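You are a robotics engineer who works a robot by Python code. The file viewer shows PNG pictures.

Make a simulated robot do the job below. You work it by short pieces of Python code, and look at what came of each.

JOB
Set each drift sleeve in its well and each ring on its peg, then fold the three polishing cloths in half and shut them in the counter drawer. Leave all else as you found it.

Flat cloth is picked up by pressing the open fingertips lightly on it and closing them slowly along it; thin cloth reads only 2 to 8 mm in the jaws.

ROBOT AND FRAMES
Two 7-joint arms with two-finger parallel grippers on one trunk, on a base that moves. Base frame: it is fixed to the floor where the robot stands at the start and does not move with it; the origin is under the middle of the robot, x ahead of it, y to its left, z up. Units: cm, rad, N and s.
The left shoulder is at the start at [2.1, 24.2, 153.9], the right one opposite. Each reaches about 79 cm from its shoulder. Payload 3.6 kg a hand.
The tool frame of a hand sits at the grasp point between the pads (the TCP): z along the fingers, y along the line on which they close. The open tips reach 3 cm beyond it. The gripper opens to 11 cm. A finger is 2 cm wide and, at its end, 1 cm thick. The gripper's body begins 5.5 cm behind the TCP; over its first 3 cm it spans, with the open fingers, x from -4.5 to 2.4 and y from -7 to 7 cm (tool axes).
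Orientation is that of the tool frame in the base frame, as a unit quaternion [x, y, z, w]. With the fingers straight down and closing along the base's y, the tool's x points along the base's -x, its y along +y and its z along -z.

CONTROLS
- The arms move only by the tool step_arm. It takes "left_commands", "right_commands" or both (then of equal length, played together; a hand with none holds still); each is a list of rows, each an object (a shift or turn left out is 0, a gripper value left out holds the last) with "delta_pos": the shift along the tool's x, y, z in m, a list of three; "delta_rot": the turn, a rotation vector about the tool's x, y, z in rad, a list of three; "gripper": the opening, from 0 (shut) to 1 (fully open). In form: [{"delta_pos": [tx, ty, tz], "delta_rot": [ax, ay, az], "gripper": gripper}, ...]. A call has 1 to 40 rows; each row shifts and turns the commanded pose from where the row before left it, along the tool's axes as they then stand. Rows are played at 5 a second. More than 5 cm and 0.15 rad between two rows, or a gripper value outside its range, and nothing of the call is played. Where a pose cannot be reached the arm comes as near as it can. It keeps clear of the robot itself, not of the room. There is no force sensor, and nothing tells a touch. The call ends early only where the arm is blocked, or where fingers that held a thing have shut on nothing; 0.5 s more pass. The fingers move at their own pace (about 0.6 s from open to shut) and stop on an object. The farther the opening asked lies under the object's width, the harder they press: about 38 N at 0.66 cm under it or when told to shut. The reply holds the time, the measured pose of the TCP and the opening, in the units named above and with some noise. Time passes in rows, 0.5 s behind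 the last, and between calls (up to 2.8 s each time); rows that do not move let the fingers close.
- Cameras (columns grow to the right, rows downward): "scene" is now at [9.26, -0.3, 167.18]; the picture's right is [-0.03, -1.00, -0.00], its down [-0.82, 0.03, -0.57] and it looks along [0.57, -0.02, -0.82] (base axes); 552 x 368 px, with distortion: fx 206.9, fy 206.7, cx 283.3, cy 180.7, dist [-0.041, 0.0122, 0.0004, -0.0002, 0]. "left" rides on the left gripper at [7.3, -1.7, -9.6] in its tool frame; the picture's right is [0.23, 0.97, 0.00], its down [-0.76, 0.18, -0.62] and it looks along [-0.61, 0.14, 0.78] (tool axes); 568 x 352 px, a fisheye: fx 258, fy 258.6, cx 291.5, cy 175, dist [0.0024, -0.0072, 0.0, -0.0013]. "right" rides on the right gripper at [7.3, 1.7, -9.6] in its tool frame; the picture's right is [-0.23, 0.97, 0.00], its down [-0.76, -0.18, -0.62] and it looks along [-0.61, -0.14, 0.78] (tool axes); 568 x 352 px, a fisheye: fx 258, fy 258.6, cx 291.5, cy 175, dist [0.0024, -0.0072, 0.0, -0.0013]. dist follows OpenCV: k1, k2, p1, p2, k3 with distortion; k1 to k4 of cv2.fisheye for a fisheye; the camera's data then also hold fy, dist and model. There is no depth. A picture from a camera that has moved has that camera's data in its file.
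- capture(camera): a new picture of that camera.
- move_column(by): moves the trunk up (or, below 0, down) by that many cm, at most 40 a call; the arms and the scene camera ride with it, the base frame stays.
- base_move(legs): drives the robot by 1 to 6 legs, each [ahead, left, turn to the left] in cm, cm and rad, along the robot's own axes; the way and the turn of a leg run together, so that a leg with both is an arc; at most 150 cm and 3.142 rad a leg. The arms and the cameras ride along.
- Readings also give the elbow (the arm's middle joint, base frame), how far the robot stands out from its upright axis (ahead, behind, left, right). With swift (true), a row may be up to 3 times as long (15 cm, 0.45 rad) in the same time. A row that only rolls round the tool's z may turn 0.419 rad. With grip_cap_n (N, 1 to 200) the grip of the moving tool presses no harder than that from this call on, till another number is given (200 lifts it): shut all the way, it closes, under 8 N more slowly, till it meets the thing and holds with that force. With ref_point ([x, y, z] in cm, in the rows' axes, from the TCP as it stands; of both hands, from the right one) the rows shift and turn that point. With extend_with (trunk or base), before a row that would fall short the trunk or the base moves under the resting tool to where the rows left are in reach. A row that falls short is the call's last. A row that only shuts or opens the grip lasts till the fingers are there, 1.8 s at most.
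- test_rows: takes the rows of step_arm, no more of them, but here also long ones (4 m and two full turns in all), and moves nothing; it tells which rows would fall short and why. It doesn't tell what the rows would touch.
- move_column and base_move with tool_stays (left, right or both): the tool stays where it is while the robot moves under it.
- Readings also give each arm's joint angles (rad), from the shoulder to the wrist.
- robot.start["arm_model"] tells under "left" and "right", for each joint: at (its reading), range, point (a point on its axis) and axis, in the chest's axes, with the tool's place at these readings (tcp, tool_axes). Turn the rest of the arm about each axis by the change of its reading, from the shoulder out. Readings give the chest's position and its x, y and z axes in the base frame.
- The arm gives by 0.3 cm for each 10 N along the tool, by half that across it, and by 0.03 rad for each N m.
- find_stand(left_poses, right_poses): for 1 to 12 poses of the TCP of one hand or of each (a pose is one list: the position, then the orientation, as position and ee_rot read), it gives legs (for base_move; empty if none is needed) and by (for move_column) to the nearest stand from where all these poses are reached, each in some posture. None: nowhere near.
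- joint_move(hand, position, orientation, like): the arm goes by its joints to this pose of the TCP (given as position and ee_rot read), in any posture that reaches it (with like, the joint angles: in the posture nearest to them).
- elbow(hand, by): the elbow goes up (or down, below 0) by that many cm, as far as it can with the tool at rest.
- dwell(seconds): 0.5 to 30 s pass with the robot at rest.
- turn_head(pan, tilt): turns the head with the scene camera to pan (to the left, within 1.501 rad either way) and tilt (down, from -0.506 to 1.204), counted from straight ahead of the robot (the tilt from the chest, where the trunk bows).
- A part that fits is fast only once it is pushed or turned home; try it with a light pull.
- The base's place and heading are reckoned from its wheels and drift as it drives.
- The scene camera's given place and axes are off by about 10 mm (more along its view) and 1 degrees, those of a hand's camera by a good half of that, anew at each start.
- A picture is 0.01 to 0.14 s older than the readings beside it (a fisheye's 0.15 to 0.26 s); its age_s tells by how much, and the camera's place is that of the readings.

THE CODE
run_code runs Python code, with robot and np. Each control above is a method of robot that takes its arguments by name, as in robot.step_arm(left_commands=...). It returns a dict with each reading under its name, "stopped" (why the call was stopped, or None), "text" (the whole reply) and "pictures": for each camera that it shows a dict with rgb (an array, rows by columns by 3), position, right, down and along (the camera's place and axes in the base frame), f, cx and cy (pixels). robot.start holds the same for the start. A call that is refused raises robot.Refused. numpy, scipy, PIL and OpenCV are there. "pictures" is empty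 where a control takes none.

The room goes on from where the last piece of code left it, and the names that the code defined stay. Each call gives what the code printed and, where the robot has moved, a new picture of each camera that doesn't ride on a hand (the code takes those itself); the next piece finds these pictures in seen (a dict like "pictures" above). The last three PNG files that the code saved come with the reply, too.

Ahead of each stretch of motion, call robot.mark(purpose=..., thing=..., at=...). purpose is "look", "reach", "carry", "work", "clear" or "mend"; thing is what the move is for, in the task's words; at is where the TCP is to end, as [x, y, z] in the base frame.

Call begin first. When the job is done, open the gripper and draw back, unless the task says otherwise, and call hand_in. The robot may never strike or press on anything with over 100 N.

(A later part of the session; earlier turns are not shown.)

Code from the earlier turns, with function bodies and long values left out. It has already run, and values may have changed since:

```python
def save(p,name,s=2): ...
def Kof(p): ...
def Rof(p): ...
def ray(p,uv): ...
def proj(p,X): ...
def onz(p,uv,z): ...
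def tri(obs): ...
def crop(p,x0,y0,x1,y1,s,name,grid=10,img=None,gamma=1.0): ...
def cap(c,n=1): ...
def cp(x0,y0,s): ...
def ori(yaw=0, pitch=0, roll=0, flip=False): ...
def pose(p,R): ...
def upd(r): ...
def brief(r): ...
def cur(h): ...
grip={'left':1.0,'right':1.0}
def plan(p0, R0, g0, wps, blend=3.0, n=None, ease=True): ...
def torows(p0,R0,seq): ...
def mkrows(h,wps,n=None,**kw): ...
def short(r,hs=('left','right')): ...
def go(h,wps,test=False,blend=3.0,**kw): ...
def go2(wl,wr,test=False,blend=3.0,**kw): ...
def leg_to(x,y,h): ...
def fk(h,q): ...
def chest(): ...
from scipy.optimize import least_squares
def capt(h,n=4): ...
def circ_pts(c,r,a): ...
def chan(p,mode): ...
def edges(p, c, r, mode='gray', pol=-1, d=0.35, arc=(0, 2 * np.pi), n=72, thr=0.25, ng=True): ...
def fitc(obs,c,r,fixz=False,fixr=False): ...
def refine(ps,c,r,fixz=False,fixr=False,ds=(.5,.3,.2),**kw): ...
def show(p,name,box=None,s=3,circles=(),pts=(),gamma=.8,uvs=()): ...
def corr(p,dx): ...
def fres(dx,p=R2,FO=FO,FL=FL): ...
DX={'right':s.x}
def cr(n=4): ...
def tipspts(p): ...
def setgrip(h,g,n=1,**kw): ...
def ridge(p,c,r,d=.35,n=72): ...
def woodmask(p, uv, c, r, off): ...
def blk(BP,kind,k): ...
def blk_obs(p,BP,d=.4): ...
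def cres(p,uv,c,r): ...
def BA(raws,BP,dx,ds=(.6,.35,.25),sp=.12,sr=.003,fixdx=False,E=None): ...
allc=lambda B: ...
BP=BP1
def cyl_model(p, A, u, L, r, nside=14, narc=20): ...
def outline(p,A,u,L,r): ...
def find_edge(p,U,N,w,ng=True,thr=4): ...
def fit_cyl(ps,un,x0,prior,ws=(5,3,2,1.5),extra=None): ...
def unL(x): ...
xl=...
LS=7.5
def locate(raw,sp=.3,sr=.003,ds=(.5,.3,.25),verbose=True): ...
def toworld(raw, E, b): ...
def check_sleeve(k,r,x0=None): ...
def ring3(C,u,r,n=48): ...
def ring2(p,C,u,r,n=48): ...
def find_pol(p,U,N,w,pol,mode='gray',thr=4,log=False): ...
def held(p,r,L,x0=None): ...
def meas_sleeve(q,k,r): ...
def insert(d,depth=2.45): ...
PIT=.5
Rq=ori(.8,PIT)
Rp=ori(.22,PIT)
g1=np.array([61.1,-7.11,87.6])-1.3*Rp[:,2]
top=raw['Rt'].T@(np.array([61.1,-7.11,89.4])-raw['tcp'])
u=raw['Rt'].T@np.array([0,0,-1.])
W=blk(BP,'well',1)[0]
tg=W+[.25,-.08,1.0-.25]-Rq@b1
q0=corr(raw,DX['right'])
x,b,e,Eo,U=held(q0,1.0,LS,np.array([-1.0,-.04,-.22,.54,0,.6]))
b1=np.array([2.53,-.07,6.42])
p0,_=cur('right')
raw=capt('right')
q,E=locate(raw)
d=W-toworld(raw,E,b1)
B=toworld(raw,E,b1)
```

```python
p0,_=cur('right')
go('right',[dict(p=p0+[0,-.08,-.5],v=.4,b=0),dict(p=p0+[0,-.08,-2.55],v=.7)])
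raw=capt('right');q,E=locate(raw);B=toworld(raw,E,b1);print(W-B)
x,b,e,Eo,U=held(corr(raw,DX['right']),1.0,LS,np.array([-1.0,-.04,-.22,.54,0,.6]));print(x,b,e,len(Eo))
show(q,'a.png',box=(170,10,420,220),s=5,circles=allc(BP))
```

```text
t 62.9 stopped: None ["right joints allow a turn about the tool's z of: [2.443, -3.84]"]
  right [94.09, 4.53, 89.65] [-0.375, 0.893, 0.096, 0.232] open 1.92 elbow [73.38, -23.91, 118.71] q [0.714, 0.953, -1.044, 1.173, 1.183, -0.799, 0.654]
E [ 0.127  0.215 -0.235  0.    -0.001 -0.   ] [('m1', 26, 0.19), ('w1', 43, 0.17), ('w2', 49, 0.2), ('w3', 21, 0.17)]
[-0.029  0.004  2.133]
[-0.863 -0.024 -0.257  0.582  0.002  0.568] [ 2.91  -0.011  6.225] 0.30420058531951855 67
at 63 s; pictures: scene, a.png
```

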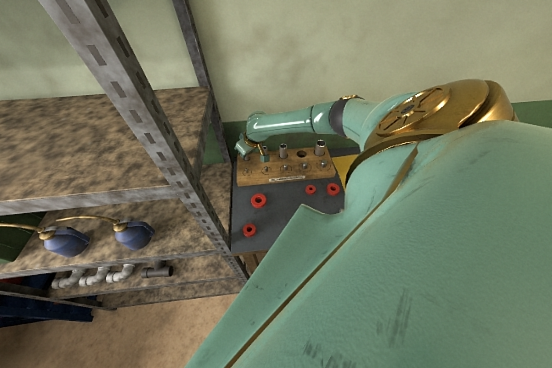

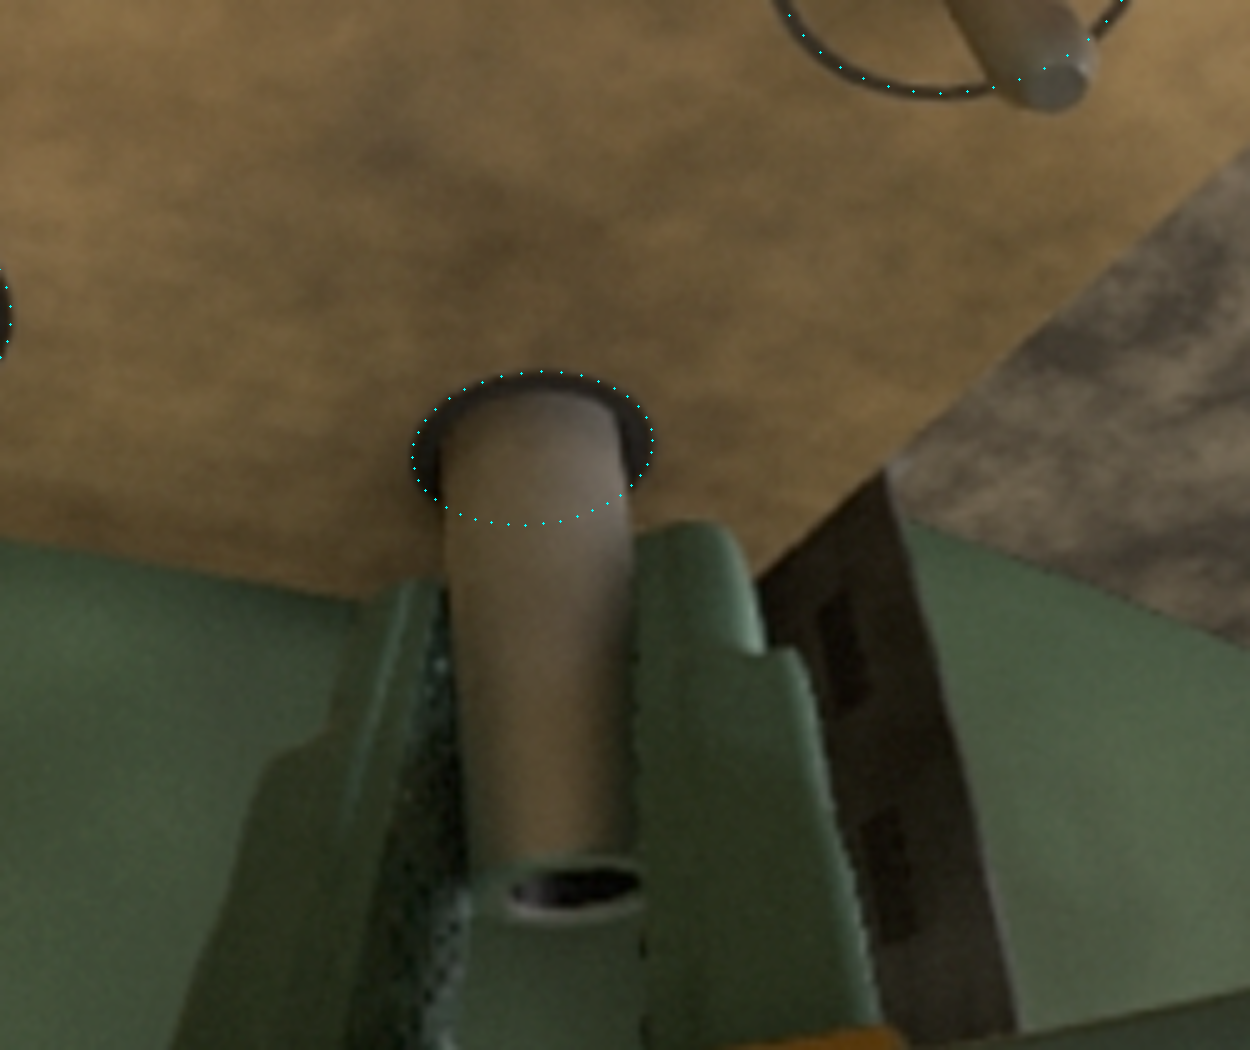

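```python
A,u,_,_=unL(xl);u[2]=0;u/=np.linalg.norm(u)
yl=np.arctan2(-u[1],-u[0]);Rl=ori(yl,-np.pi/4);Ri=ori(.15,np.pi/4)
Pg=A+1.8*u;gl=Pg-2.1*Rl[:,2];print(yl,gl,Rl[:,2])
bl=Rl.T@(A+7.5*u-gl);W=blk(BP,'well',4)[0];tg=W+[0,0,1]-Ri@bl;print(bl,tg)
p0,Rc=cur('right')
wps=[dict(p=p0+[-1.5,-1.3,5.7],v=3,b=2),dict(p=[84,-6,97],R=ori(.9,.25),b=5),dict(p=gl+[0,0,6.5],R=Rl,g=5.6/11,b=0),dict(p=gl,b=0),dict(p=gl+[1,1,8]),dict(p=tg+[-6,-1,4],R=Ri),dict(p=tg)]
go('right',wps[:4],test=True)
rows=mkrows('right',wps);print(len(rows))
seq=plan(p0,Rc,1,wps)[::2];print(robot.test_rows(right_commands=torows(p0,Rc,seq))['text'])
```

```text
1.27748069437422 [ 67.773 -28.065  85.021] [-0.204 -0.677 -0.707]
[4.031 0.    6.131] [ 94.374 -17.774  93.283]
17 every row is in reach
37
every row is in reach
at 63 s; pictures: scene
```

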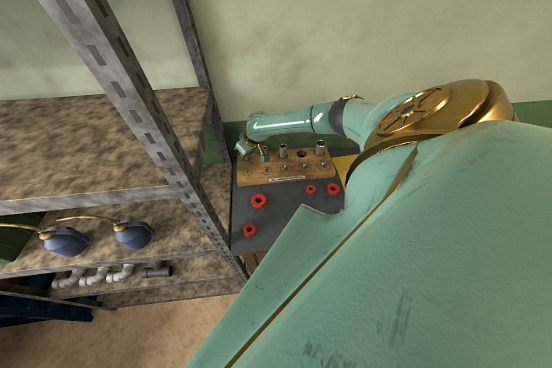

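```python
robot.mark(purpose='clear',thing='drift sleeve (2 cm)',at=[92.6,3.2,95.2])
setgrip('right',3.9/11)
robot.mark(purpose='mend',thing='tipped drift sleeve (3.5 cm)',at=[float(v) for v in gl])
p0,Rc=cur('right')
go('right',[dict(p=p0+[-1.5,-1.3,5.9],v=3,b=2),dict(p=[84,-6,97],R=ori(.9,.25),b=5),dict(p=gl+[0,0,6.5],R=Rl,g=5.6/11)])
raw=capt('right');q=corr(raw,DX['right']);VL=raw
x2,e,Es=fit_cyl([q],unL,np.r_[xl[:4],7.5,1.75,xl[6]],np.array([1,1,.3,.2,.02,.005,.01]),ws=(7,5,3,2,1.5));print(xl,x2,e,[len(a) for a in Es])
show(q,'a.png',uvs=list(outline(q,*unL(x2))[0]),pts=tipspts(q))
```

```text
t 63.6 stopped: None ["right joints allow a turn about the tool's z of: [2.443, -3.84]"]
  right [94.1, 4.54, 89.33] [-0.375, 0.893, 0.096, 0.231] open 3.9 elbow [73.32, -23.81, 118.48] q [0.712, 0.948, -1.044, 1.166, 1.18, -0.794, 0.653]
t 67.3 stopped: None ["right joints allow a turn about the tool's z of: [2.094, -3.84]"]
  right [67.82, -28.14, 91.71] [-0.553, 0.738, -0.23, -0.31] open 5.63 elbow [72.5, -35.42, 125.79] q [0.421, 1.381, -1.312, 1.941, 1.848, -1.913, 0.939]
[ 67.864 -27.763  83.536  -1.864   7.446   1.761   0.017] [ 67.903 -27.968  83.447  -1.855   7.493   1.752   0.013] 0.23086204420305517 [62]
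at 67 s; pictures: scene, a.png
```

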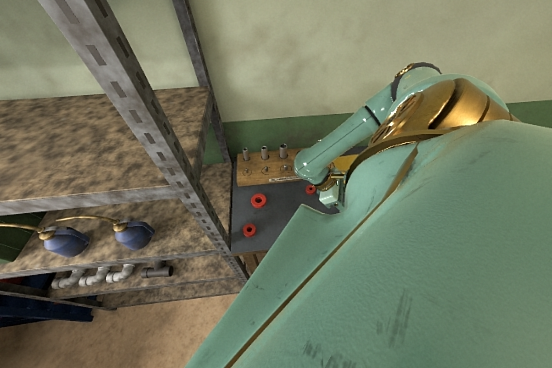

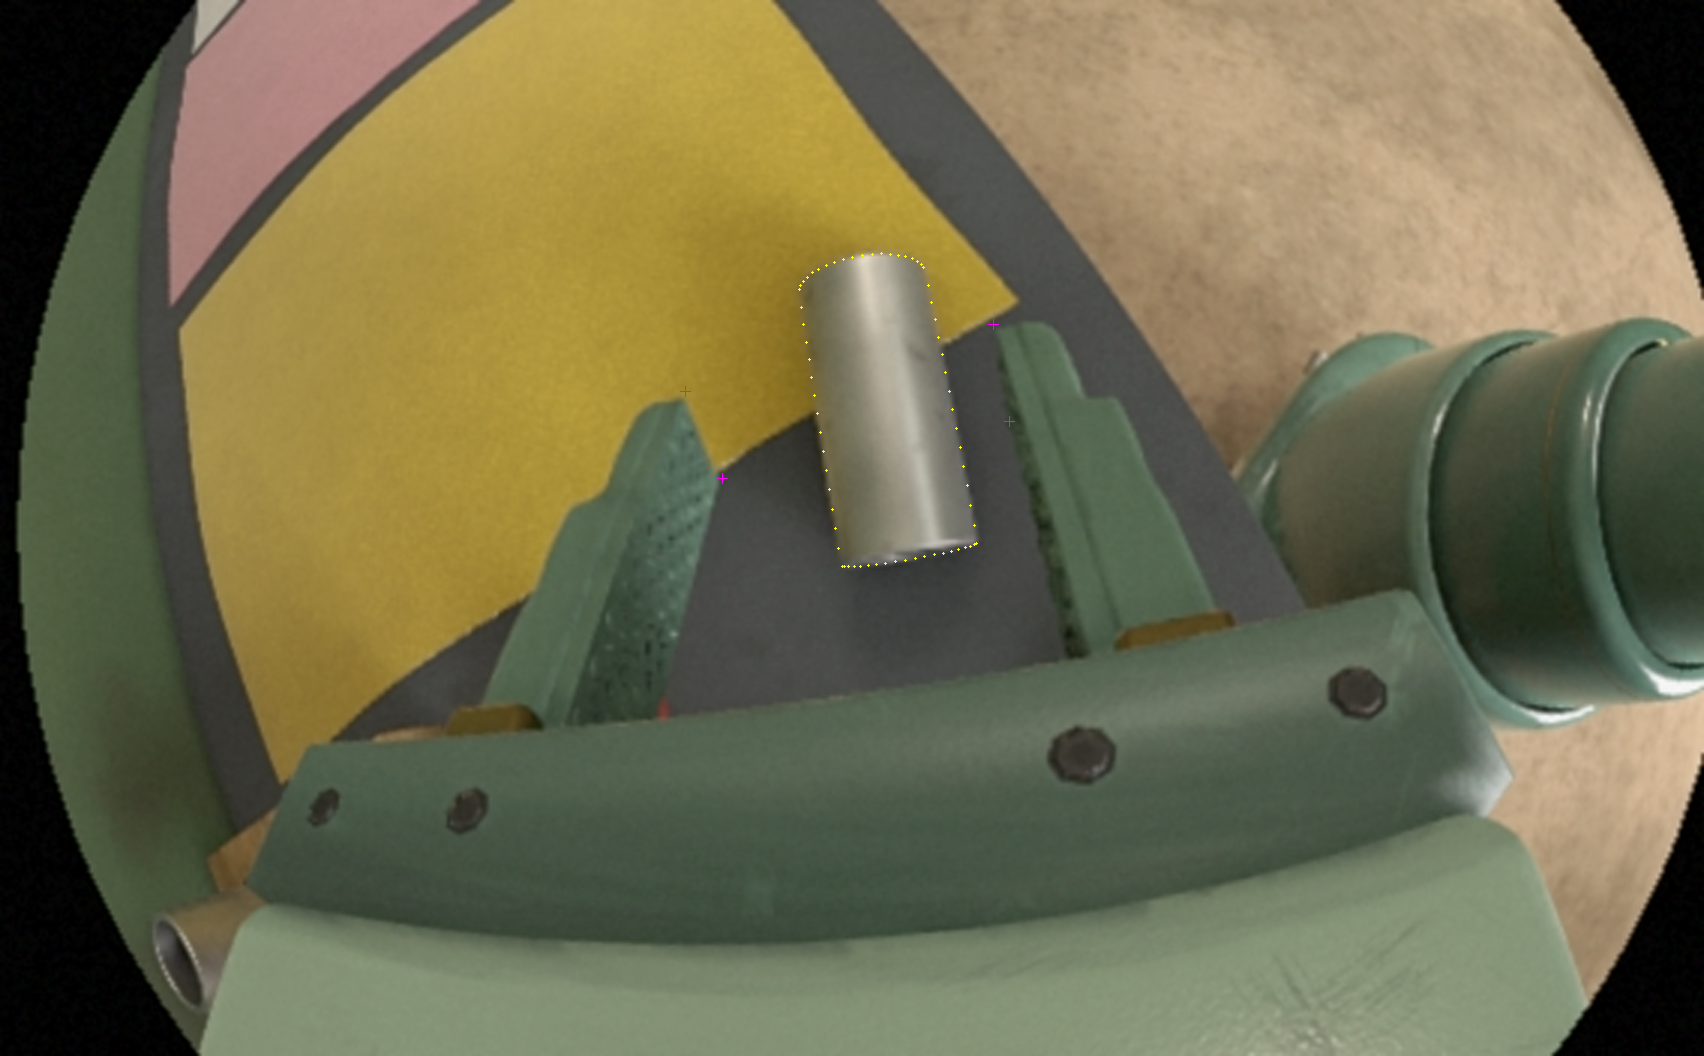

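```python
A,u,_,_=unL(x2);u[2]=0;u/=np.linalg.norm(u)
yl=np.arctan2(-u[1],-u[0]);Rl=ori(yl,-np.pi/4);gl=A+1.8*u-2.12*Rl[:,2];print(gl)
go('right',[dict(p=gl+[0,0,1.5],R=Rl,v=2.5),dict(p=gl,v=1)])
setgrip('right',0,grip_cap_n=30)
raw=capt('right');q=corr(raw,DX['right']);VH=raw
def heldL(q,x0,pr=(.4,.1,.4,.04,.005)):
    def un(x):
        u=np.array([np.sin(x[3]),x[4],np.cos(x[3])]);u/=np.linalg.norm(u);return q['tcp']+q['Rt']@x[:3],q['Rt']@u,7.5,1.755
    x,e,Es=fit_cyl([q],un,np.array(x0),np.array(pr),ws=(5,3,2,1.5))
    A,u,L,_=un(x);return x,q['Rt'].T@(A+u*L-q['tcp']),e,Es[0],outline(q,*un(x))[0]
a0=raw['Rt'].T@(A-raw['tcp']);a0[1]=-.03;print(a0)
xh,bl,e,Eo,U=heldL(q,[*a0,np.pi/4+.013,0]);print(xh,bl,e,len(Eo))
show(q,'a.png',box=(170,10,420,220),s=5,uvs=list(U))
```

```text
[ 67.819 -28.257  84.946]
t 68.7 stopped: None ["right joints allow a turn about the tool's z of: [2.094, -3.84]"]
  right [67.78, -28.19, 84.88] [-0.552, 0.741, -0.229, -0.306] open 5.63 elbow [72.0, -33.1, 121.2] q [0.424, 1.222, -1.408, 1.712, 1.717, -1.761, 0.834]
t 69.6 stopped: None ["right joints allow a turn about the tool's z of: [2.094, -3.84]"]
  right [67.81, -28.15, 84.93] [-0.552, 0.741, -0.229, -0.306] open 3.36 elbow [71.99, -33.1, 121.29] q [0.426, 1.222, -1.408, 1.712, 1.719, -1.763, 0.834]
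[-1.19  -0.03   0.908]
[-1.175 -0.071  0.763  0.777 -0.   ] [ 4.085 -0.071  6.109] 0.1310873700400591 53
at 70 s; pictures: scene, a.png
```

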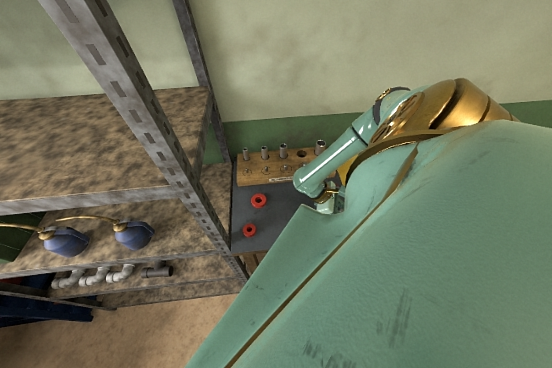

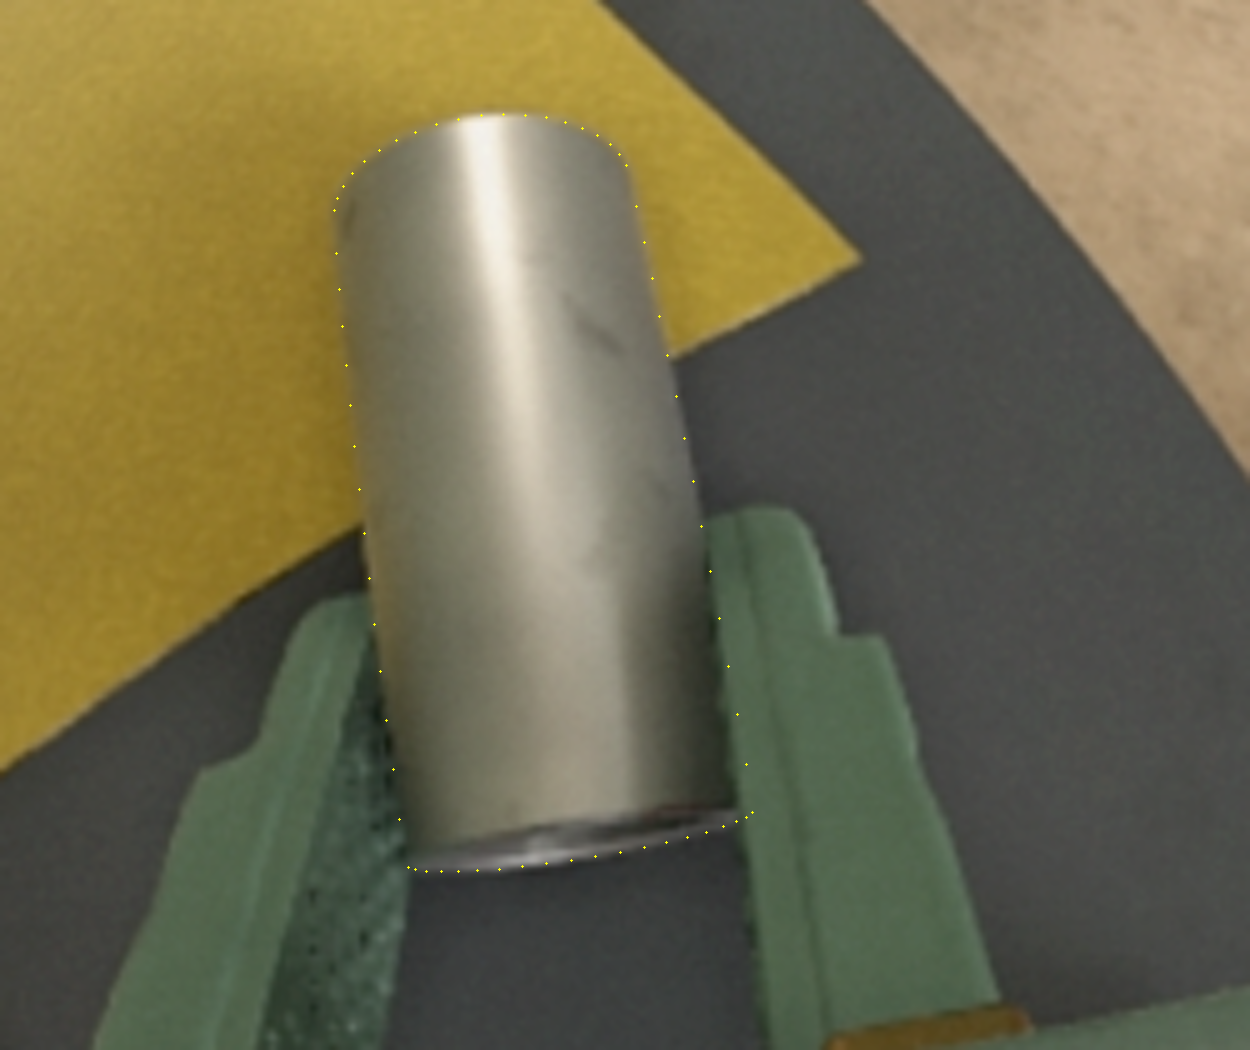

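```python
bl=np.array([4.1,-.06,6.15]);Ri=ori(.15,.783);W=blk(BP,'well',4)[0];tg=W+[.15,-.05,1.0-.1]-Ri@bl
robot.mark(purpose='carry',thing='drift sleeve (3.5 cm) to its well',at=[float(v) for v in tg-[0,0,3.2]])
p0,Rc=cur('right')
go('right',[dict(p=p0+[.8,.5,6],v=3,b=3),dict(p=[80,-22,96],R=ori(.6,.1),b=5),dict(p=[tg[0]-3,tg[1]-.3,97],R=Ri,b=3),dict(p=tg,v=2)])
raw=capt('right');q,E=locate(raw);q0=corr(raw,DX['right'])
xh2,b,e,Eo,U=heldL(q0,xh);print(xh2,b,e,len(Eo))
print('offset',W-toworld(raw,E,b),W-toworld(raw,E,bl),'top',toworld(raw,E,xh2[:3])-toworld(raw,E,b))
show(q,'a.png',box=(170,0,420,210),s=5,circles=allc(BP),uvs=list(U));show(q,'b.png',s=2,circles=allc(BP))
```

```text
t 74.5 stopped: None ["right joints allow a turn about the tool's z of: [0.698, -5.411]"]
  right [94.51, -17.83, 93.28] [-0.07, 0.922, 0.028, 0.381] open 3.33 elbow [72.81, -36.19, 129.09] q [0.649, 1.487, -1.489, 1.689, 0.312, -0.85, 2.302]
E [-0.04   0.101  0.014  0.001 -0.001  0.005] [('m5', 16, 0.79), ('w1', 32, 0.08), ('w2', 48, 0.12), ('w3', 40, 0.16), ('w4', 44, 0.15), ('w5', 38, 0.15)]
[-1.003 -0.139  0.939  0.756  0.004] [ 4.143 -0.11   6.395] 0.35187458664334403 63
offset [-0.276  0.08  -0.756] [-0.128  0.052 -0.96 ] top [-0.207 -0.07   7.497]
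at 75 s; pictures: scene, a.png, b.png
```

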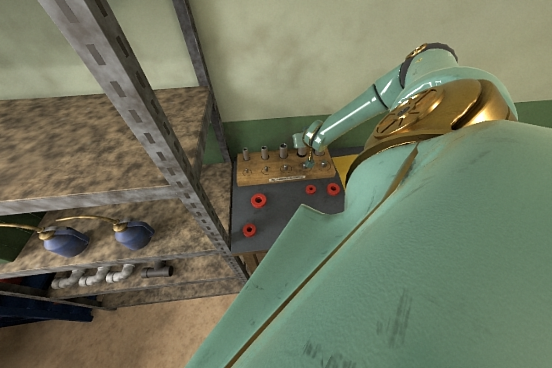

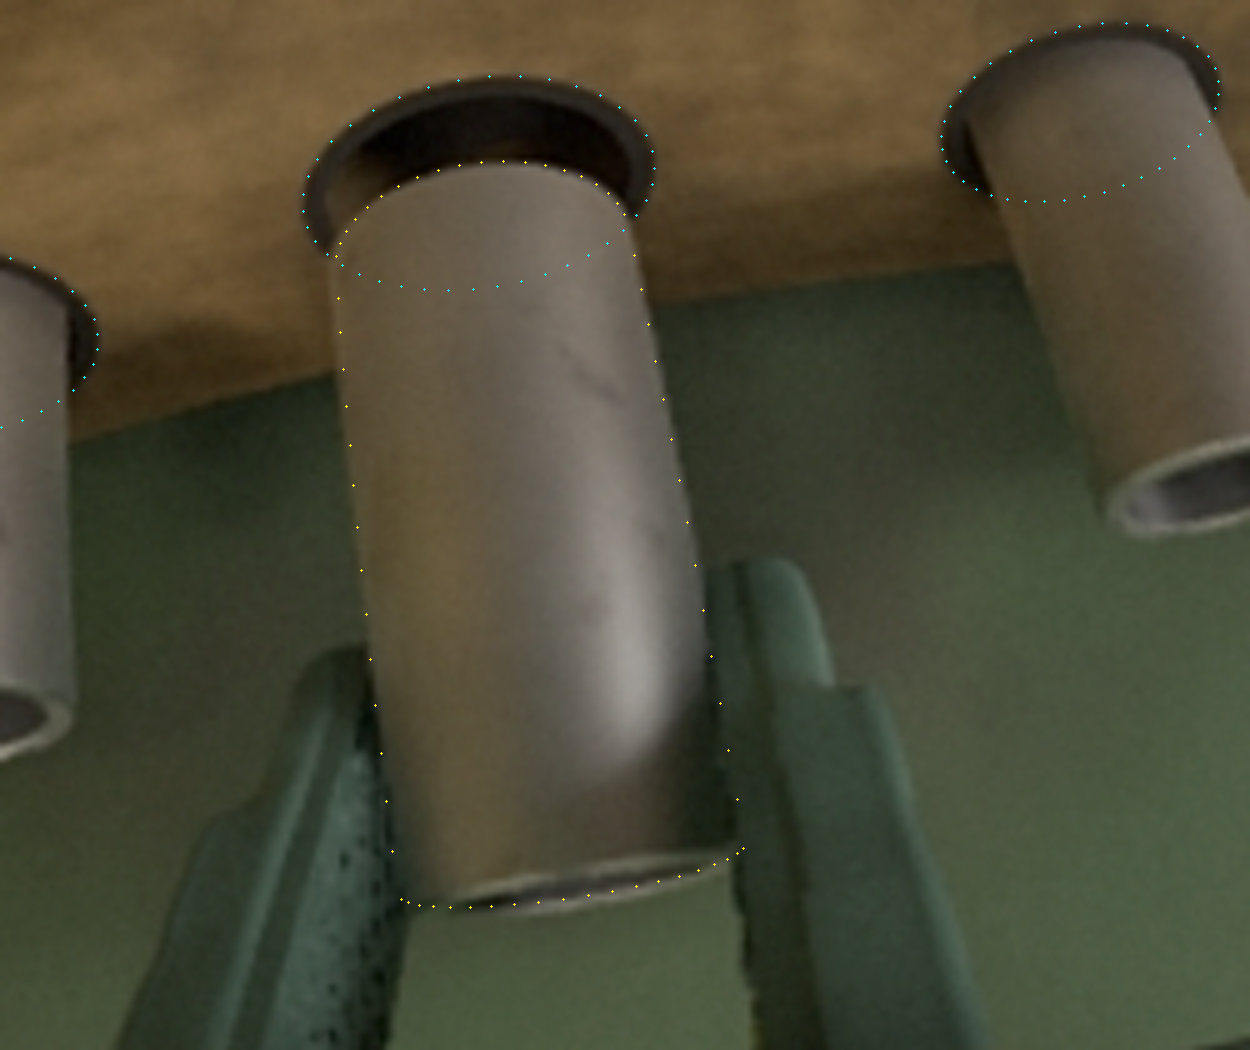

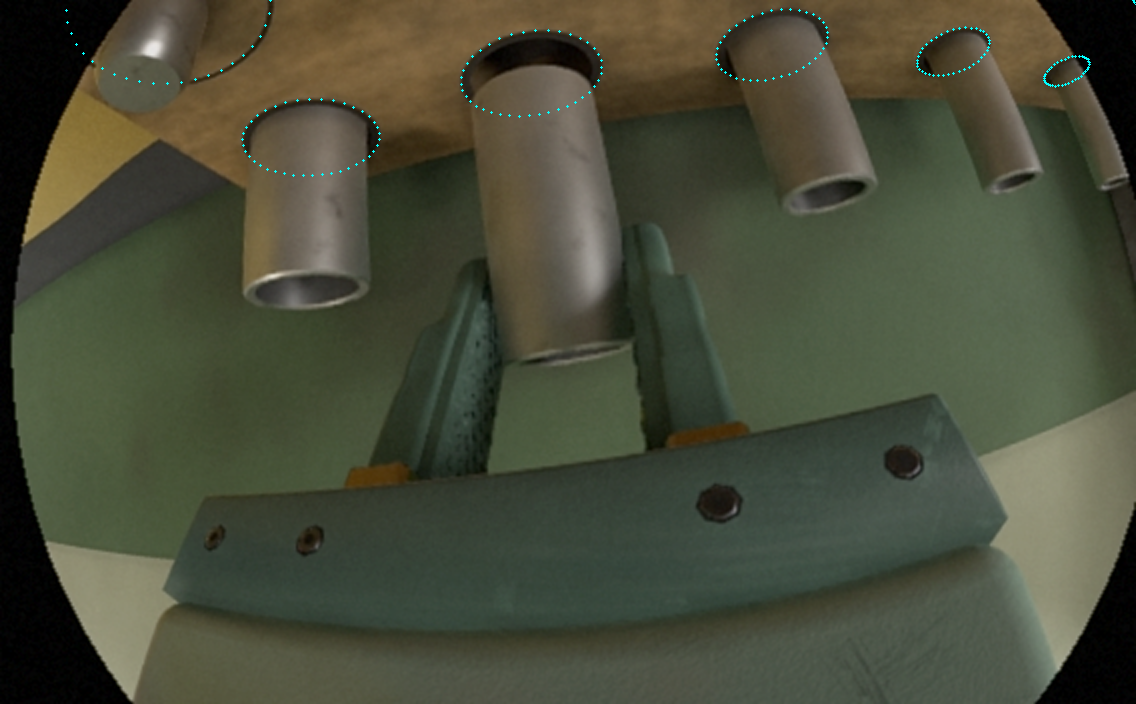

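```python
d=W-toworld(raw,E,bl);p0,_=cur('right')
go('right',[dict(p=p0+d+[0,0,.35],v=.45,b=0),dict(p=p0+d+[0,0,-.1],v=.45)])
raw=capt('right');q,E=locate(raw);B=toworld(raw,E,bl);d=W-B;print(d)
show(q,'a.png',box=(210,0,330,110),s=9,circles=allc(BP)+[(B,1.755,(255,255,0))])
```

```text
t 75.6 stopped: None ["right joints allow a turn about the tool's z of: [0.698, -5.411]"]
  right [94.45, -17.73, 92.27] [-0.068, 0.922, 0.031, 0.38] open 3.33 elbow [72.88, -35.9, 128.39] q [0.634, 1.461, -1.492, 1.66, 0.278, -0.84, 2.335]
E [-0.067  0.042 -0.147  0.001 -0.001  0.005] [('m5', 22, 0.72), ('w1', 35, 0.12), ('w2', 49, 0.1), ('w3', 41, 0.17), ('w4', 43, 0.17), ('w5', 37, 0.15)]
[ 0.031 -0.022 -0.085]
at 76 s; pictures: scene, a.png
```

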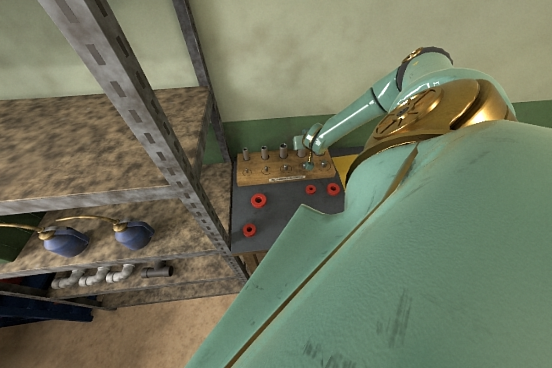

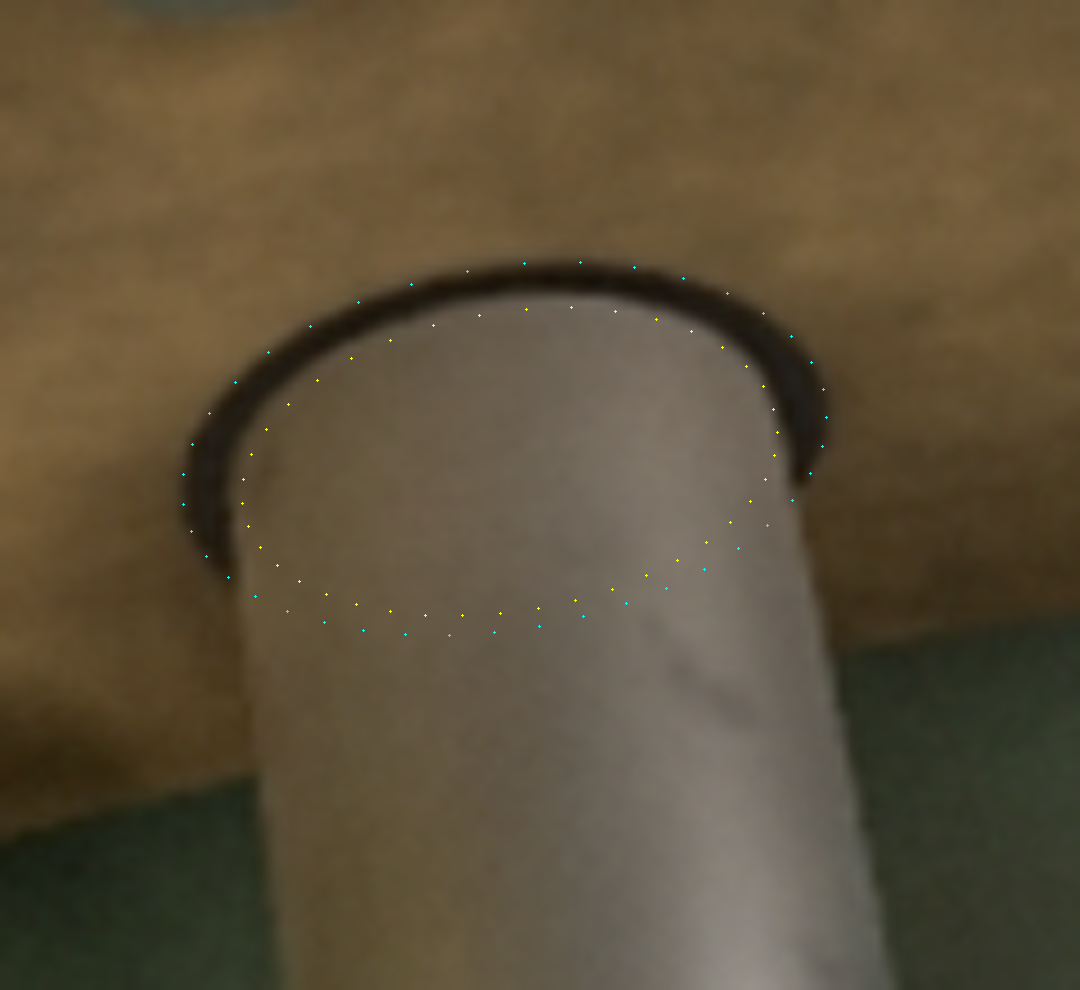

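```python
p0,_=cur('right')
go('right',[dict(p=p0+[.03,0,-.5],v=.45,b=0),dict(p=p0+[.03,0,-2.4],v=.7)])
raw=capt('right');q,E=locate(raw);B=toworld(raw,E,bl);d=W-B;print(d)
show(q,'a.png',s=2,circles=allc(BP)+[(blk(BP,'well',k)[0]+[0,0,5.2],.75+.25*k,(255,255,0)) for k in range(1,6)])
```

```text
t 77.0 stopped: None ["right joints allow a turn about the tool's z of: [0.698, -5.585]"]
  right [94.96, -17.72, 90.9] [-0.066, 0.917, 0.034, 0.393] open 3.33 elbow [73.0, -35.17, 127.08] q [0.606, 1.414, -1.487, 1.592, 0.208, -0.829, 2.396]
E [-0.179  0.122 -0.198  0.001 -0.003  0.005] [('m5', 25, 0.74), ('w1', 30, 0.13), ('w2', 49, 0.14), ('w3', 41, 0.14), ('w4', 32, 0.41), ('w5', 37, 0.16)]
[-0.708 -0.183  1.114]
at 77 s; pictures: scene, a.png
```

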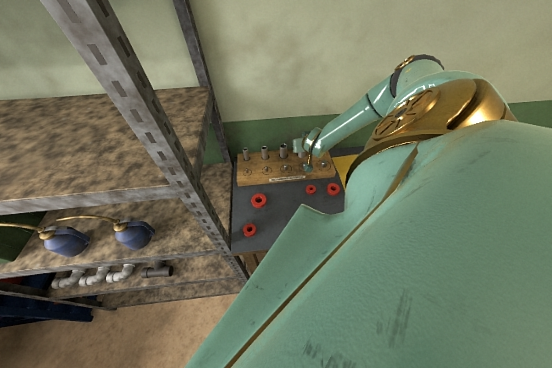

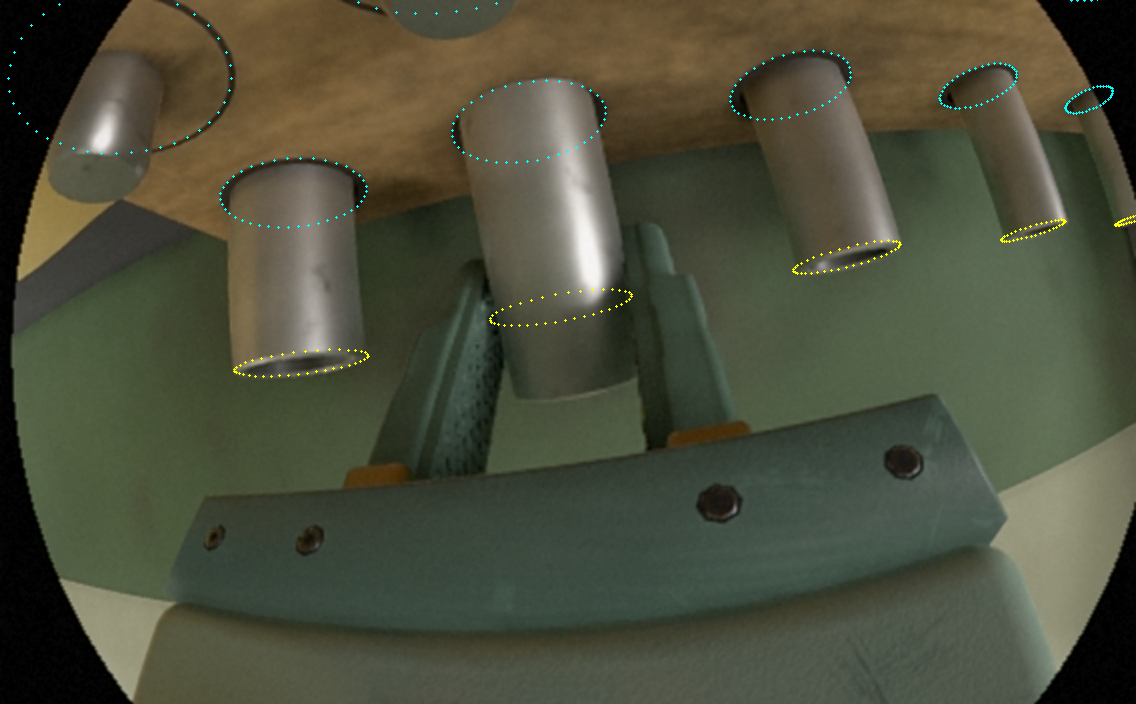

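```python
def gofrom(h,p0,R0,wps,blend=3.0,**kw):
    rows=torows(np.array(p0,float),R0,plan(p0,R0,grip[h],wps,blend=blend))
    r=upd(robot.step_arm(**{h+'_commands':rows},**kw)); grip[h]=rows[-1]['gripper']; short(r,(h,)); return r
robot.mark(purpose='mend',thing='drift sleeve (3.5 cm) caught on the rim',at=[94.5,-17.7,92.7])
Vjam=raw
gofrom('right',p0+[.03,0,-2.4],Ri,[dict(p=p0+[.03,0,.4],v=1.2)])
raw=capt('right',6);q,E=locate(raw);q0=corr(raw,DX['right'])
show(q,'a.png',box=(190,0,370,220),s=6,circles=allc(BP))
S5=cap('scene',6);crop(S5,270,125,340,180,16,'b.png')
```

```text
t 78.1 stopped: None ["right joints allow a turn about the tool's z of: [0.698, -5.411]"]
  right [94.46, -17.84, 92.65] [-0.068, 0.922, 0.031, 0.381] open 3.33 elbow [72.81, -36.1, 128.7] q [0.623, 1.473, -1.475, 1.672, 0.286, -0.84, 2.327]
E [ 0.064  0.14   0.055  0.001 -0.001  0.005] [('m5', 21, 0.69), ('w1', 34, 0.11), ('w2', 47, 0.13), ('w3', 40, 0.17), ('w4', 39, 0.15), ('w5', 36, 0.12)]
at 78 s; pictures: scene, a.png, b.png
```

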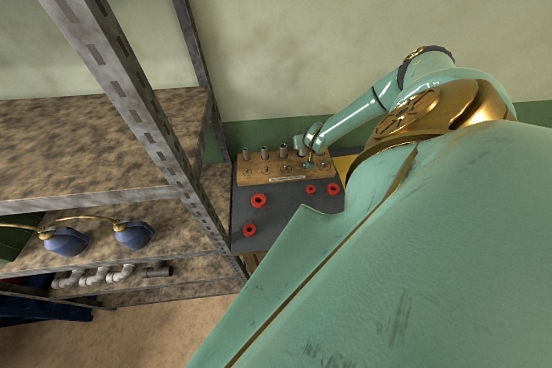

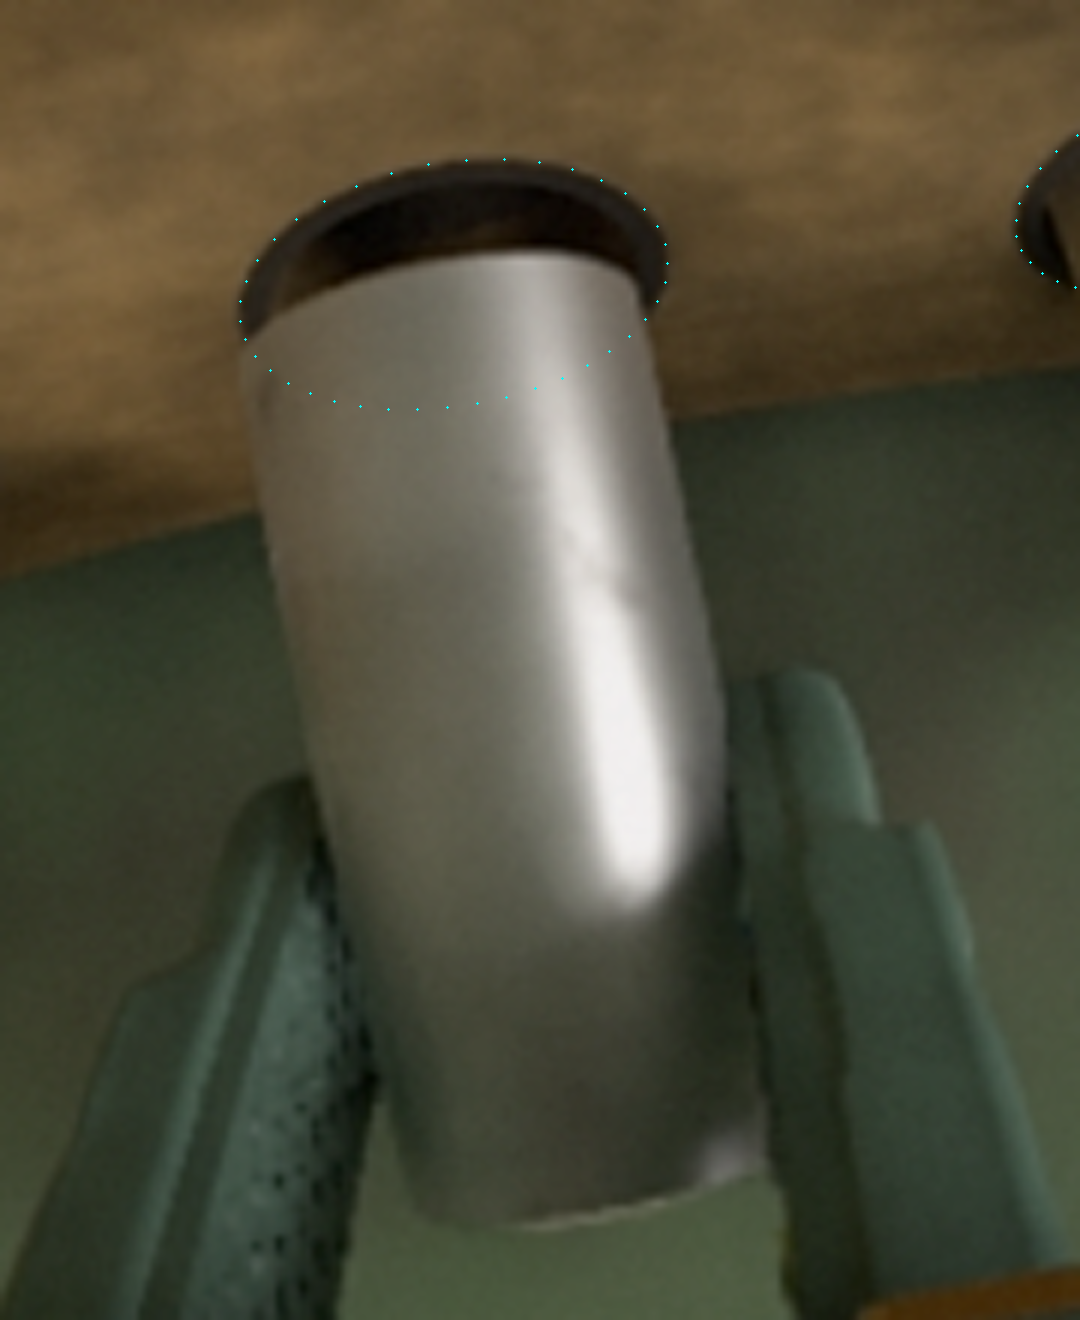

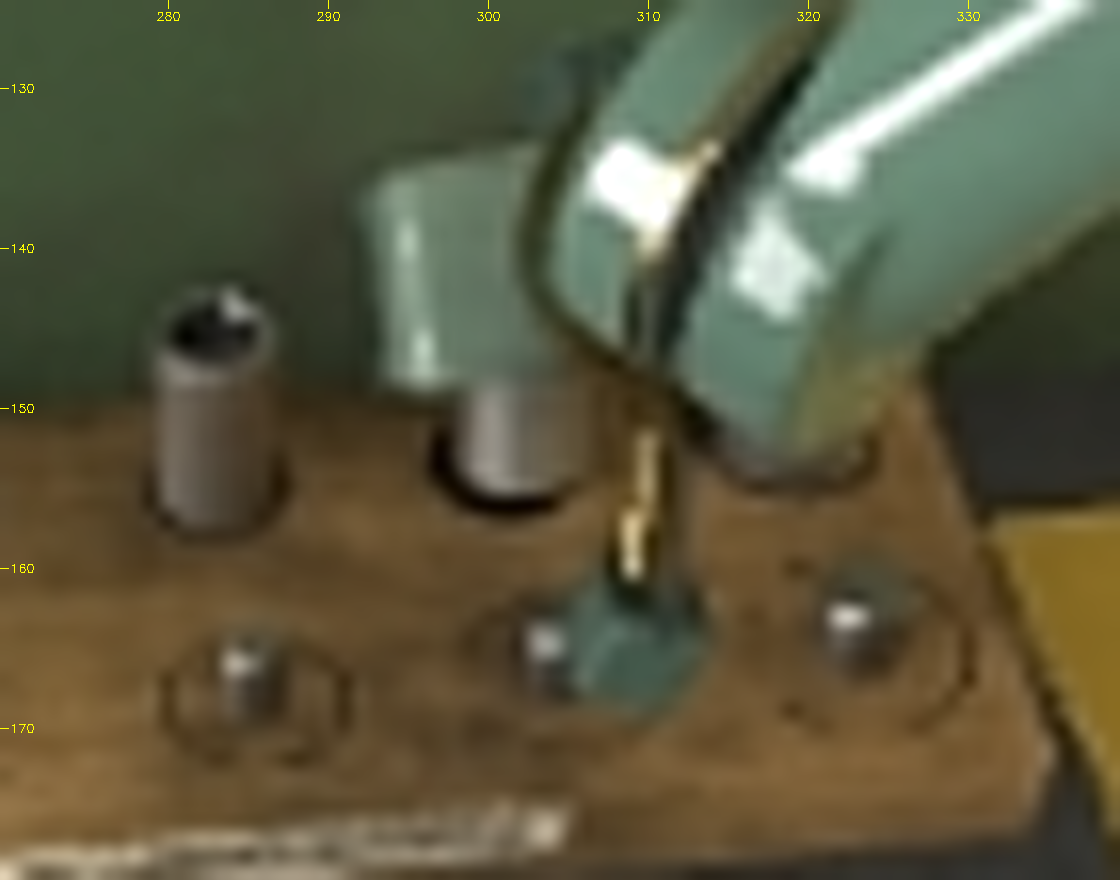

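```python
f6=cp(190,0,6)
man=np.array([f6(*u) for u in [(300,300),(400,264),(520,251),(600,262),(250,450),(280,610),(310,760),(660,380),(690,520),(720,670),(460,1229),(560,1226),(680,1192),(385,1110),(400,1175)]])
def unH(q,x,r=1.75):
    u=np.array([np.sin(x[3]),x[4],np.cos(x[3])]);u/=np.linalg.norm(u);return q['tcp']+q['Rt']@x[:3],q['Rt']@u,7.5,r
def dres(x):
    X,_=cyl_model(q0,*unH(q0,x),nside=150,narc=150);U=proj(q0,X)
    return np.r_[np.linalg.norm(man[:,None]-U[None],axis=2).min(1),(x[1]+.04)/.05,x[4]/.005]
s=least_squares(dres,[-2.0,-.04,.7,1.05,0]);print(s.x,s.fun)
for rr in (1.75,1.73):
    x,e,Es=fit_cyl([q0],lambda x:unH(q0,x,rr),s.x,np.array([.4,.03,.4,.05,.003]),ws=(2,1.5,1.5))
    A,u,L,_=unH(q0,x);b=q0['Rt'].T@(A+u*L-q0['tcp']);print(rr,x,b,e,len(Es[0]),W-toworld(raw,E,b))
    if rr==1.75: xh=x;bl=b
show(q0,'a.png',box=(190,0,370,220),s=6,uvs=list(outline(q0,*unH(q0,xh))[0]))
```

```text
[-2.125 -0.024  0.571  1.025 -0.002] [ 0.167  0.115  0.486  0.334  0.802  0.622  0.415  0.915  0.81   0.612  0.572  0.284  1.225  0.2    1.427  0.311 -0.402]
1.75 [-2.216 -0.056  0.777  1.049 -0.002] [ 4.284 -0.067  4.518] 0.38463320945126833 56 [ 1.244  0.192 -1.253]
1.73 [-2.212 -0.072  0.776  1.052 -0.003] [ 4.299 -0.093  4.498] 0.36490342601379444 54 [ 1.264  0.221 -1.256]
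at 78 s; pictures: a.png
```

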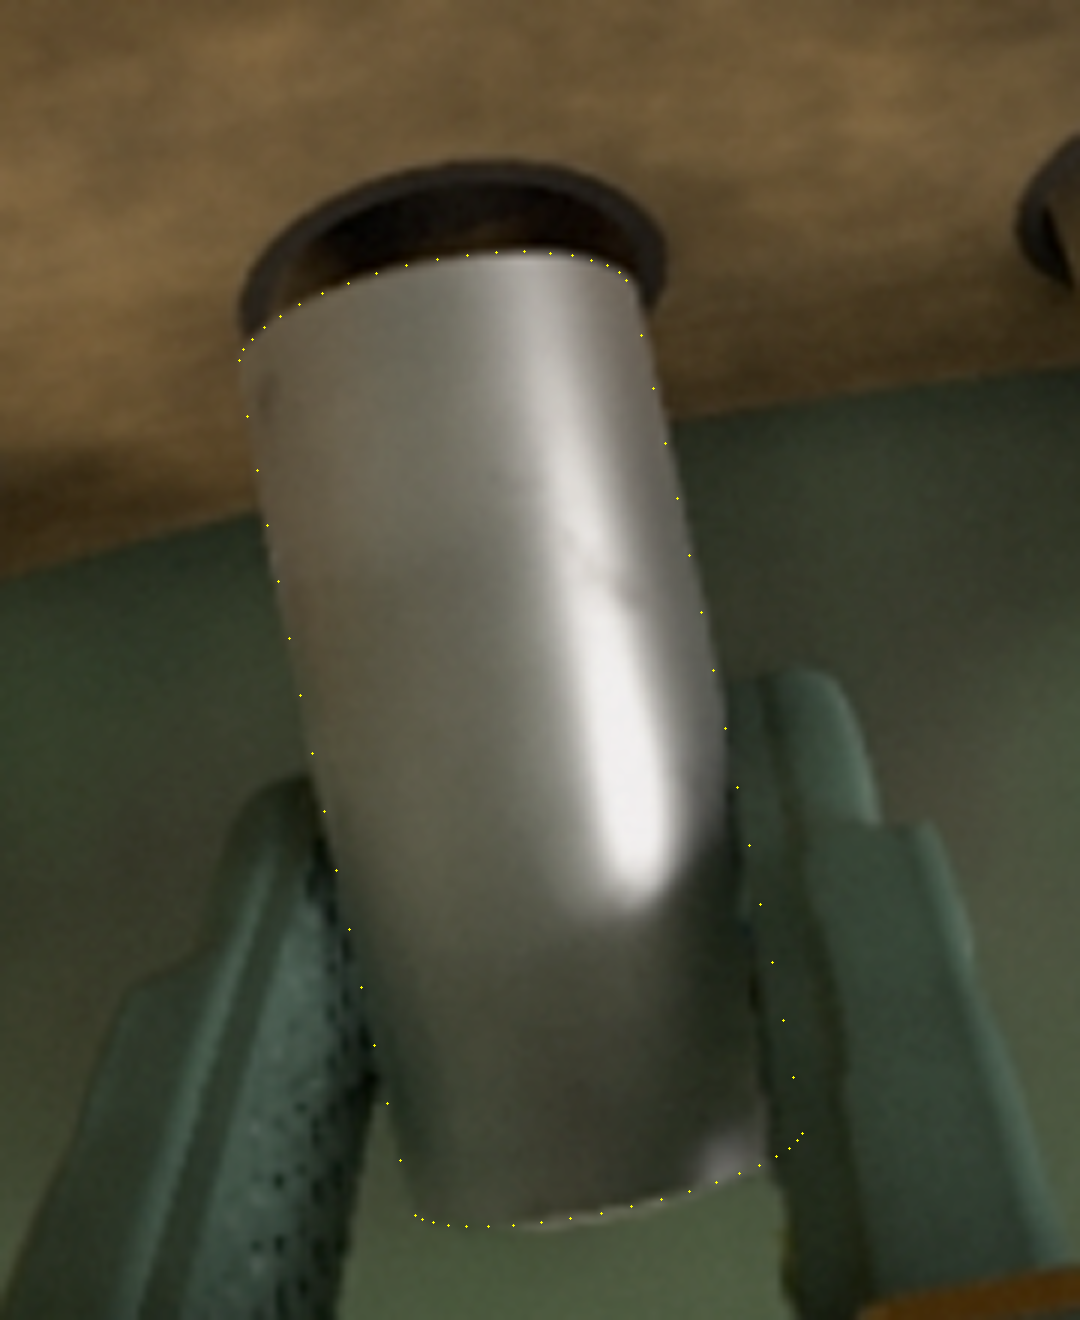

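```python
bl=np.array([4.29,-.06,4.45]);ang=1.04
Ri=ori(.15,1.0);ex=np.array([np.cos(.15),np.sin(.15),0])
camt=raw['Rt'].T@(q0['position']-raw['tcp'])
near_t=bl+1.75*np.array([np.cos(ang),0,-np.sin(ang)])
rd=Ri@(near_t-camt);rd/=np.linalg.norm(rd);print('ray',rd)
off=toworld(raw,E,bl)-(raw['tcp']+raw['Rt']@bl);print(off)
Nt=W-ex*(1.9-.08)
tg=Nt-1.2*rd-Ri@near_t-off
go('right',[dict(p=tg,R=Ri,v=1,w=.07)])
def near_check():
    raw=capt('right',6);q,E=locate(raw);q0=corr(raw,DX['right'])
    N=toworld(raw,E,near_t);B=toworld(raw,E,bl);print('near edge',N,'to go',Nt-N,'centre',W-B)
    show(q,'a.png',box=(195,0,330,110),s=9,circles=allc(BP)+[(W,1.9,(255,0,0))],uvs=list(outline(q0,*unH(q0,xh))[0]))
    return raw,q,E,N,B
raw,q,E,N,B=near_check()
```

```text
ray [ 0.906 -0.044 -0.42 ]
[-0.023  0.106 -0.075]
t 79.3 stopped: None ["right joints allow a turn about the tool's z of: [0.349, -5.934]"]
  right [93.3, -17.73, 91.57] [-0.067, 0.875, 0.035, 0.479] open 3.33 elbow [72.88, -34.89, 126.28] q [0.593, 1.386, -1.58, 1.665, 0.019, -1.126, 2.719]
E [-0.245  0.048 -0.163 -0.001  0.003  0.004] [('m5', 33, 0.26), ('w1', 32, 0.2), ('w2', 50, 0.18), ('w3', 42, 0.18), ('w4', 28, 0.21), ('w5', 38, 0.16)]
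near edge [ 92.973 -17.799  85.882] to go [ 1.069 -0.026 -0.785] centre [ 1.14  -0.015 -0.713]
at 79 s; pictures: scene, a.png
```

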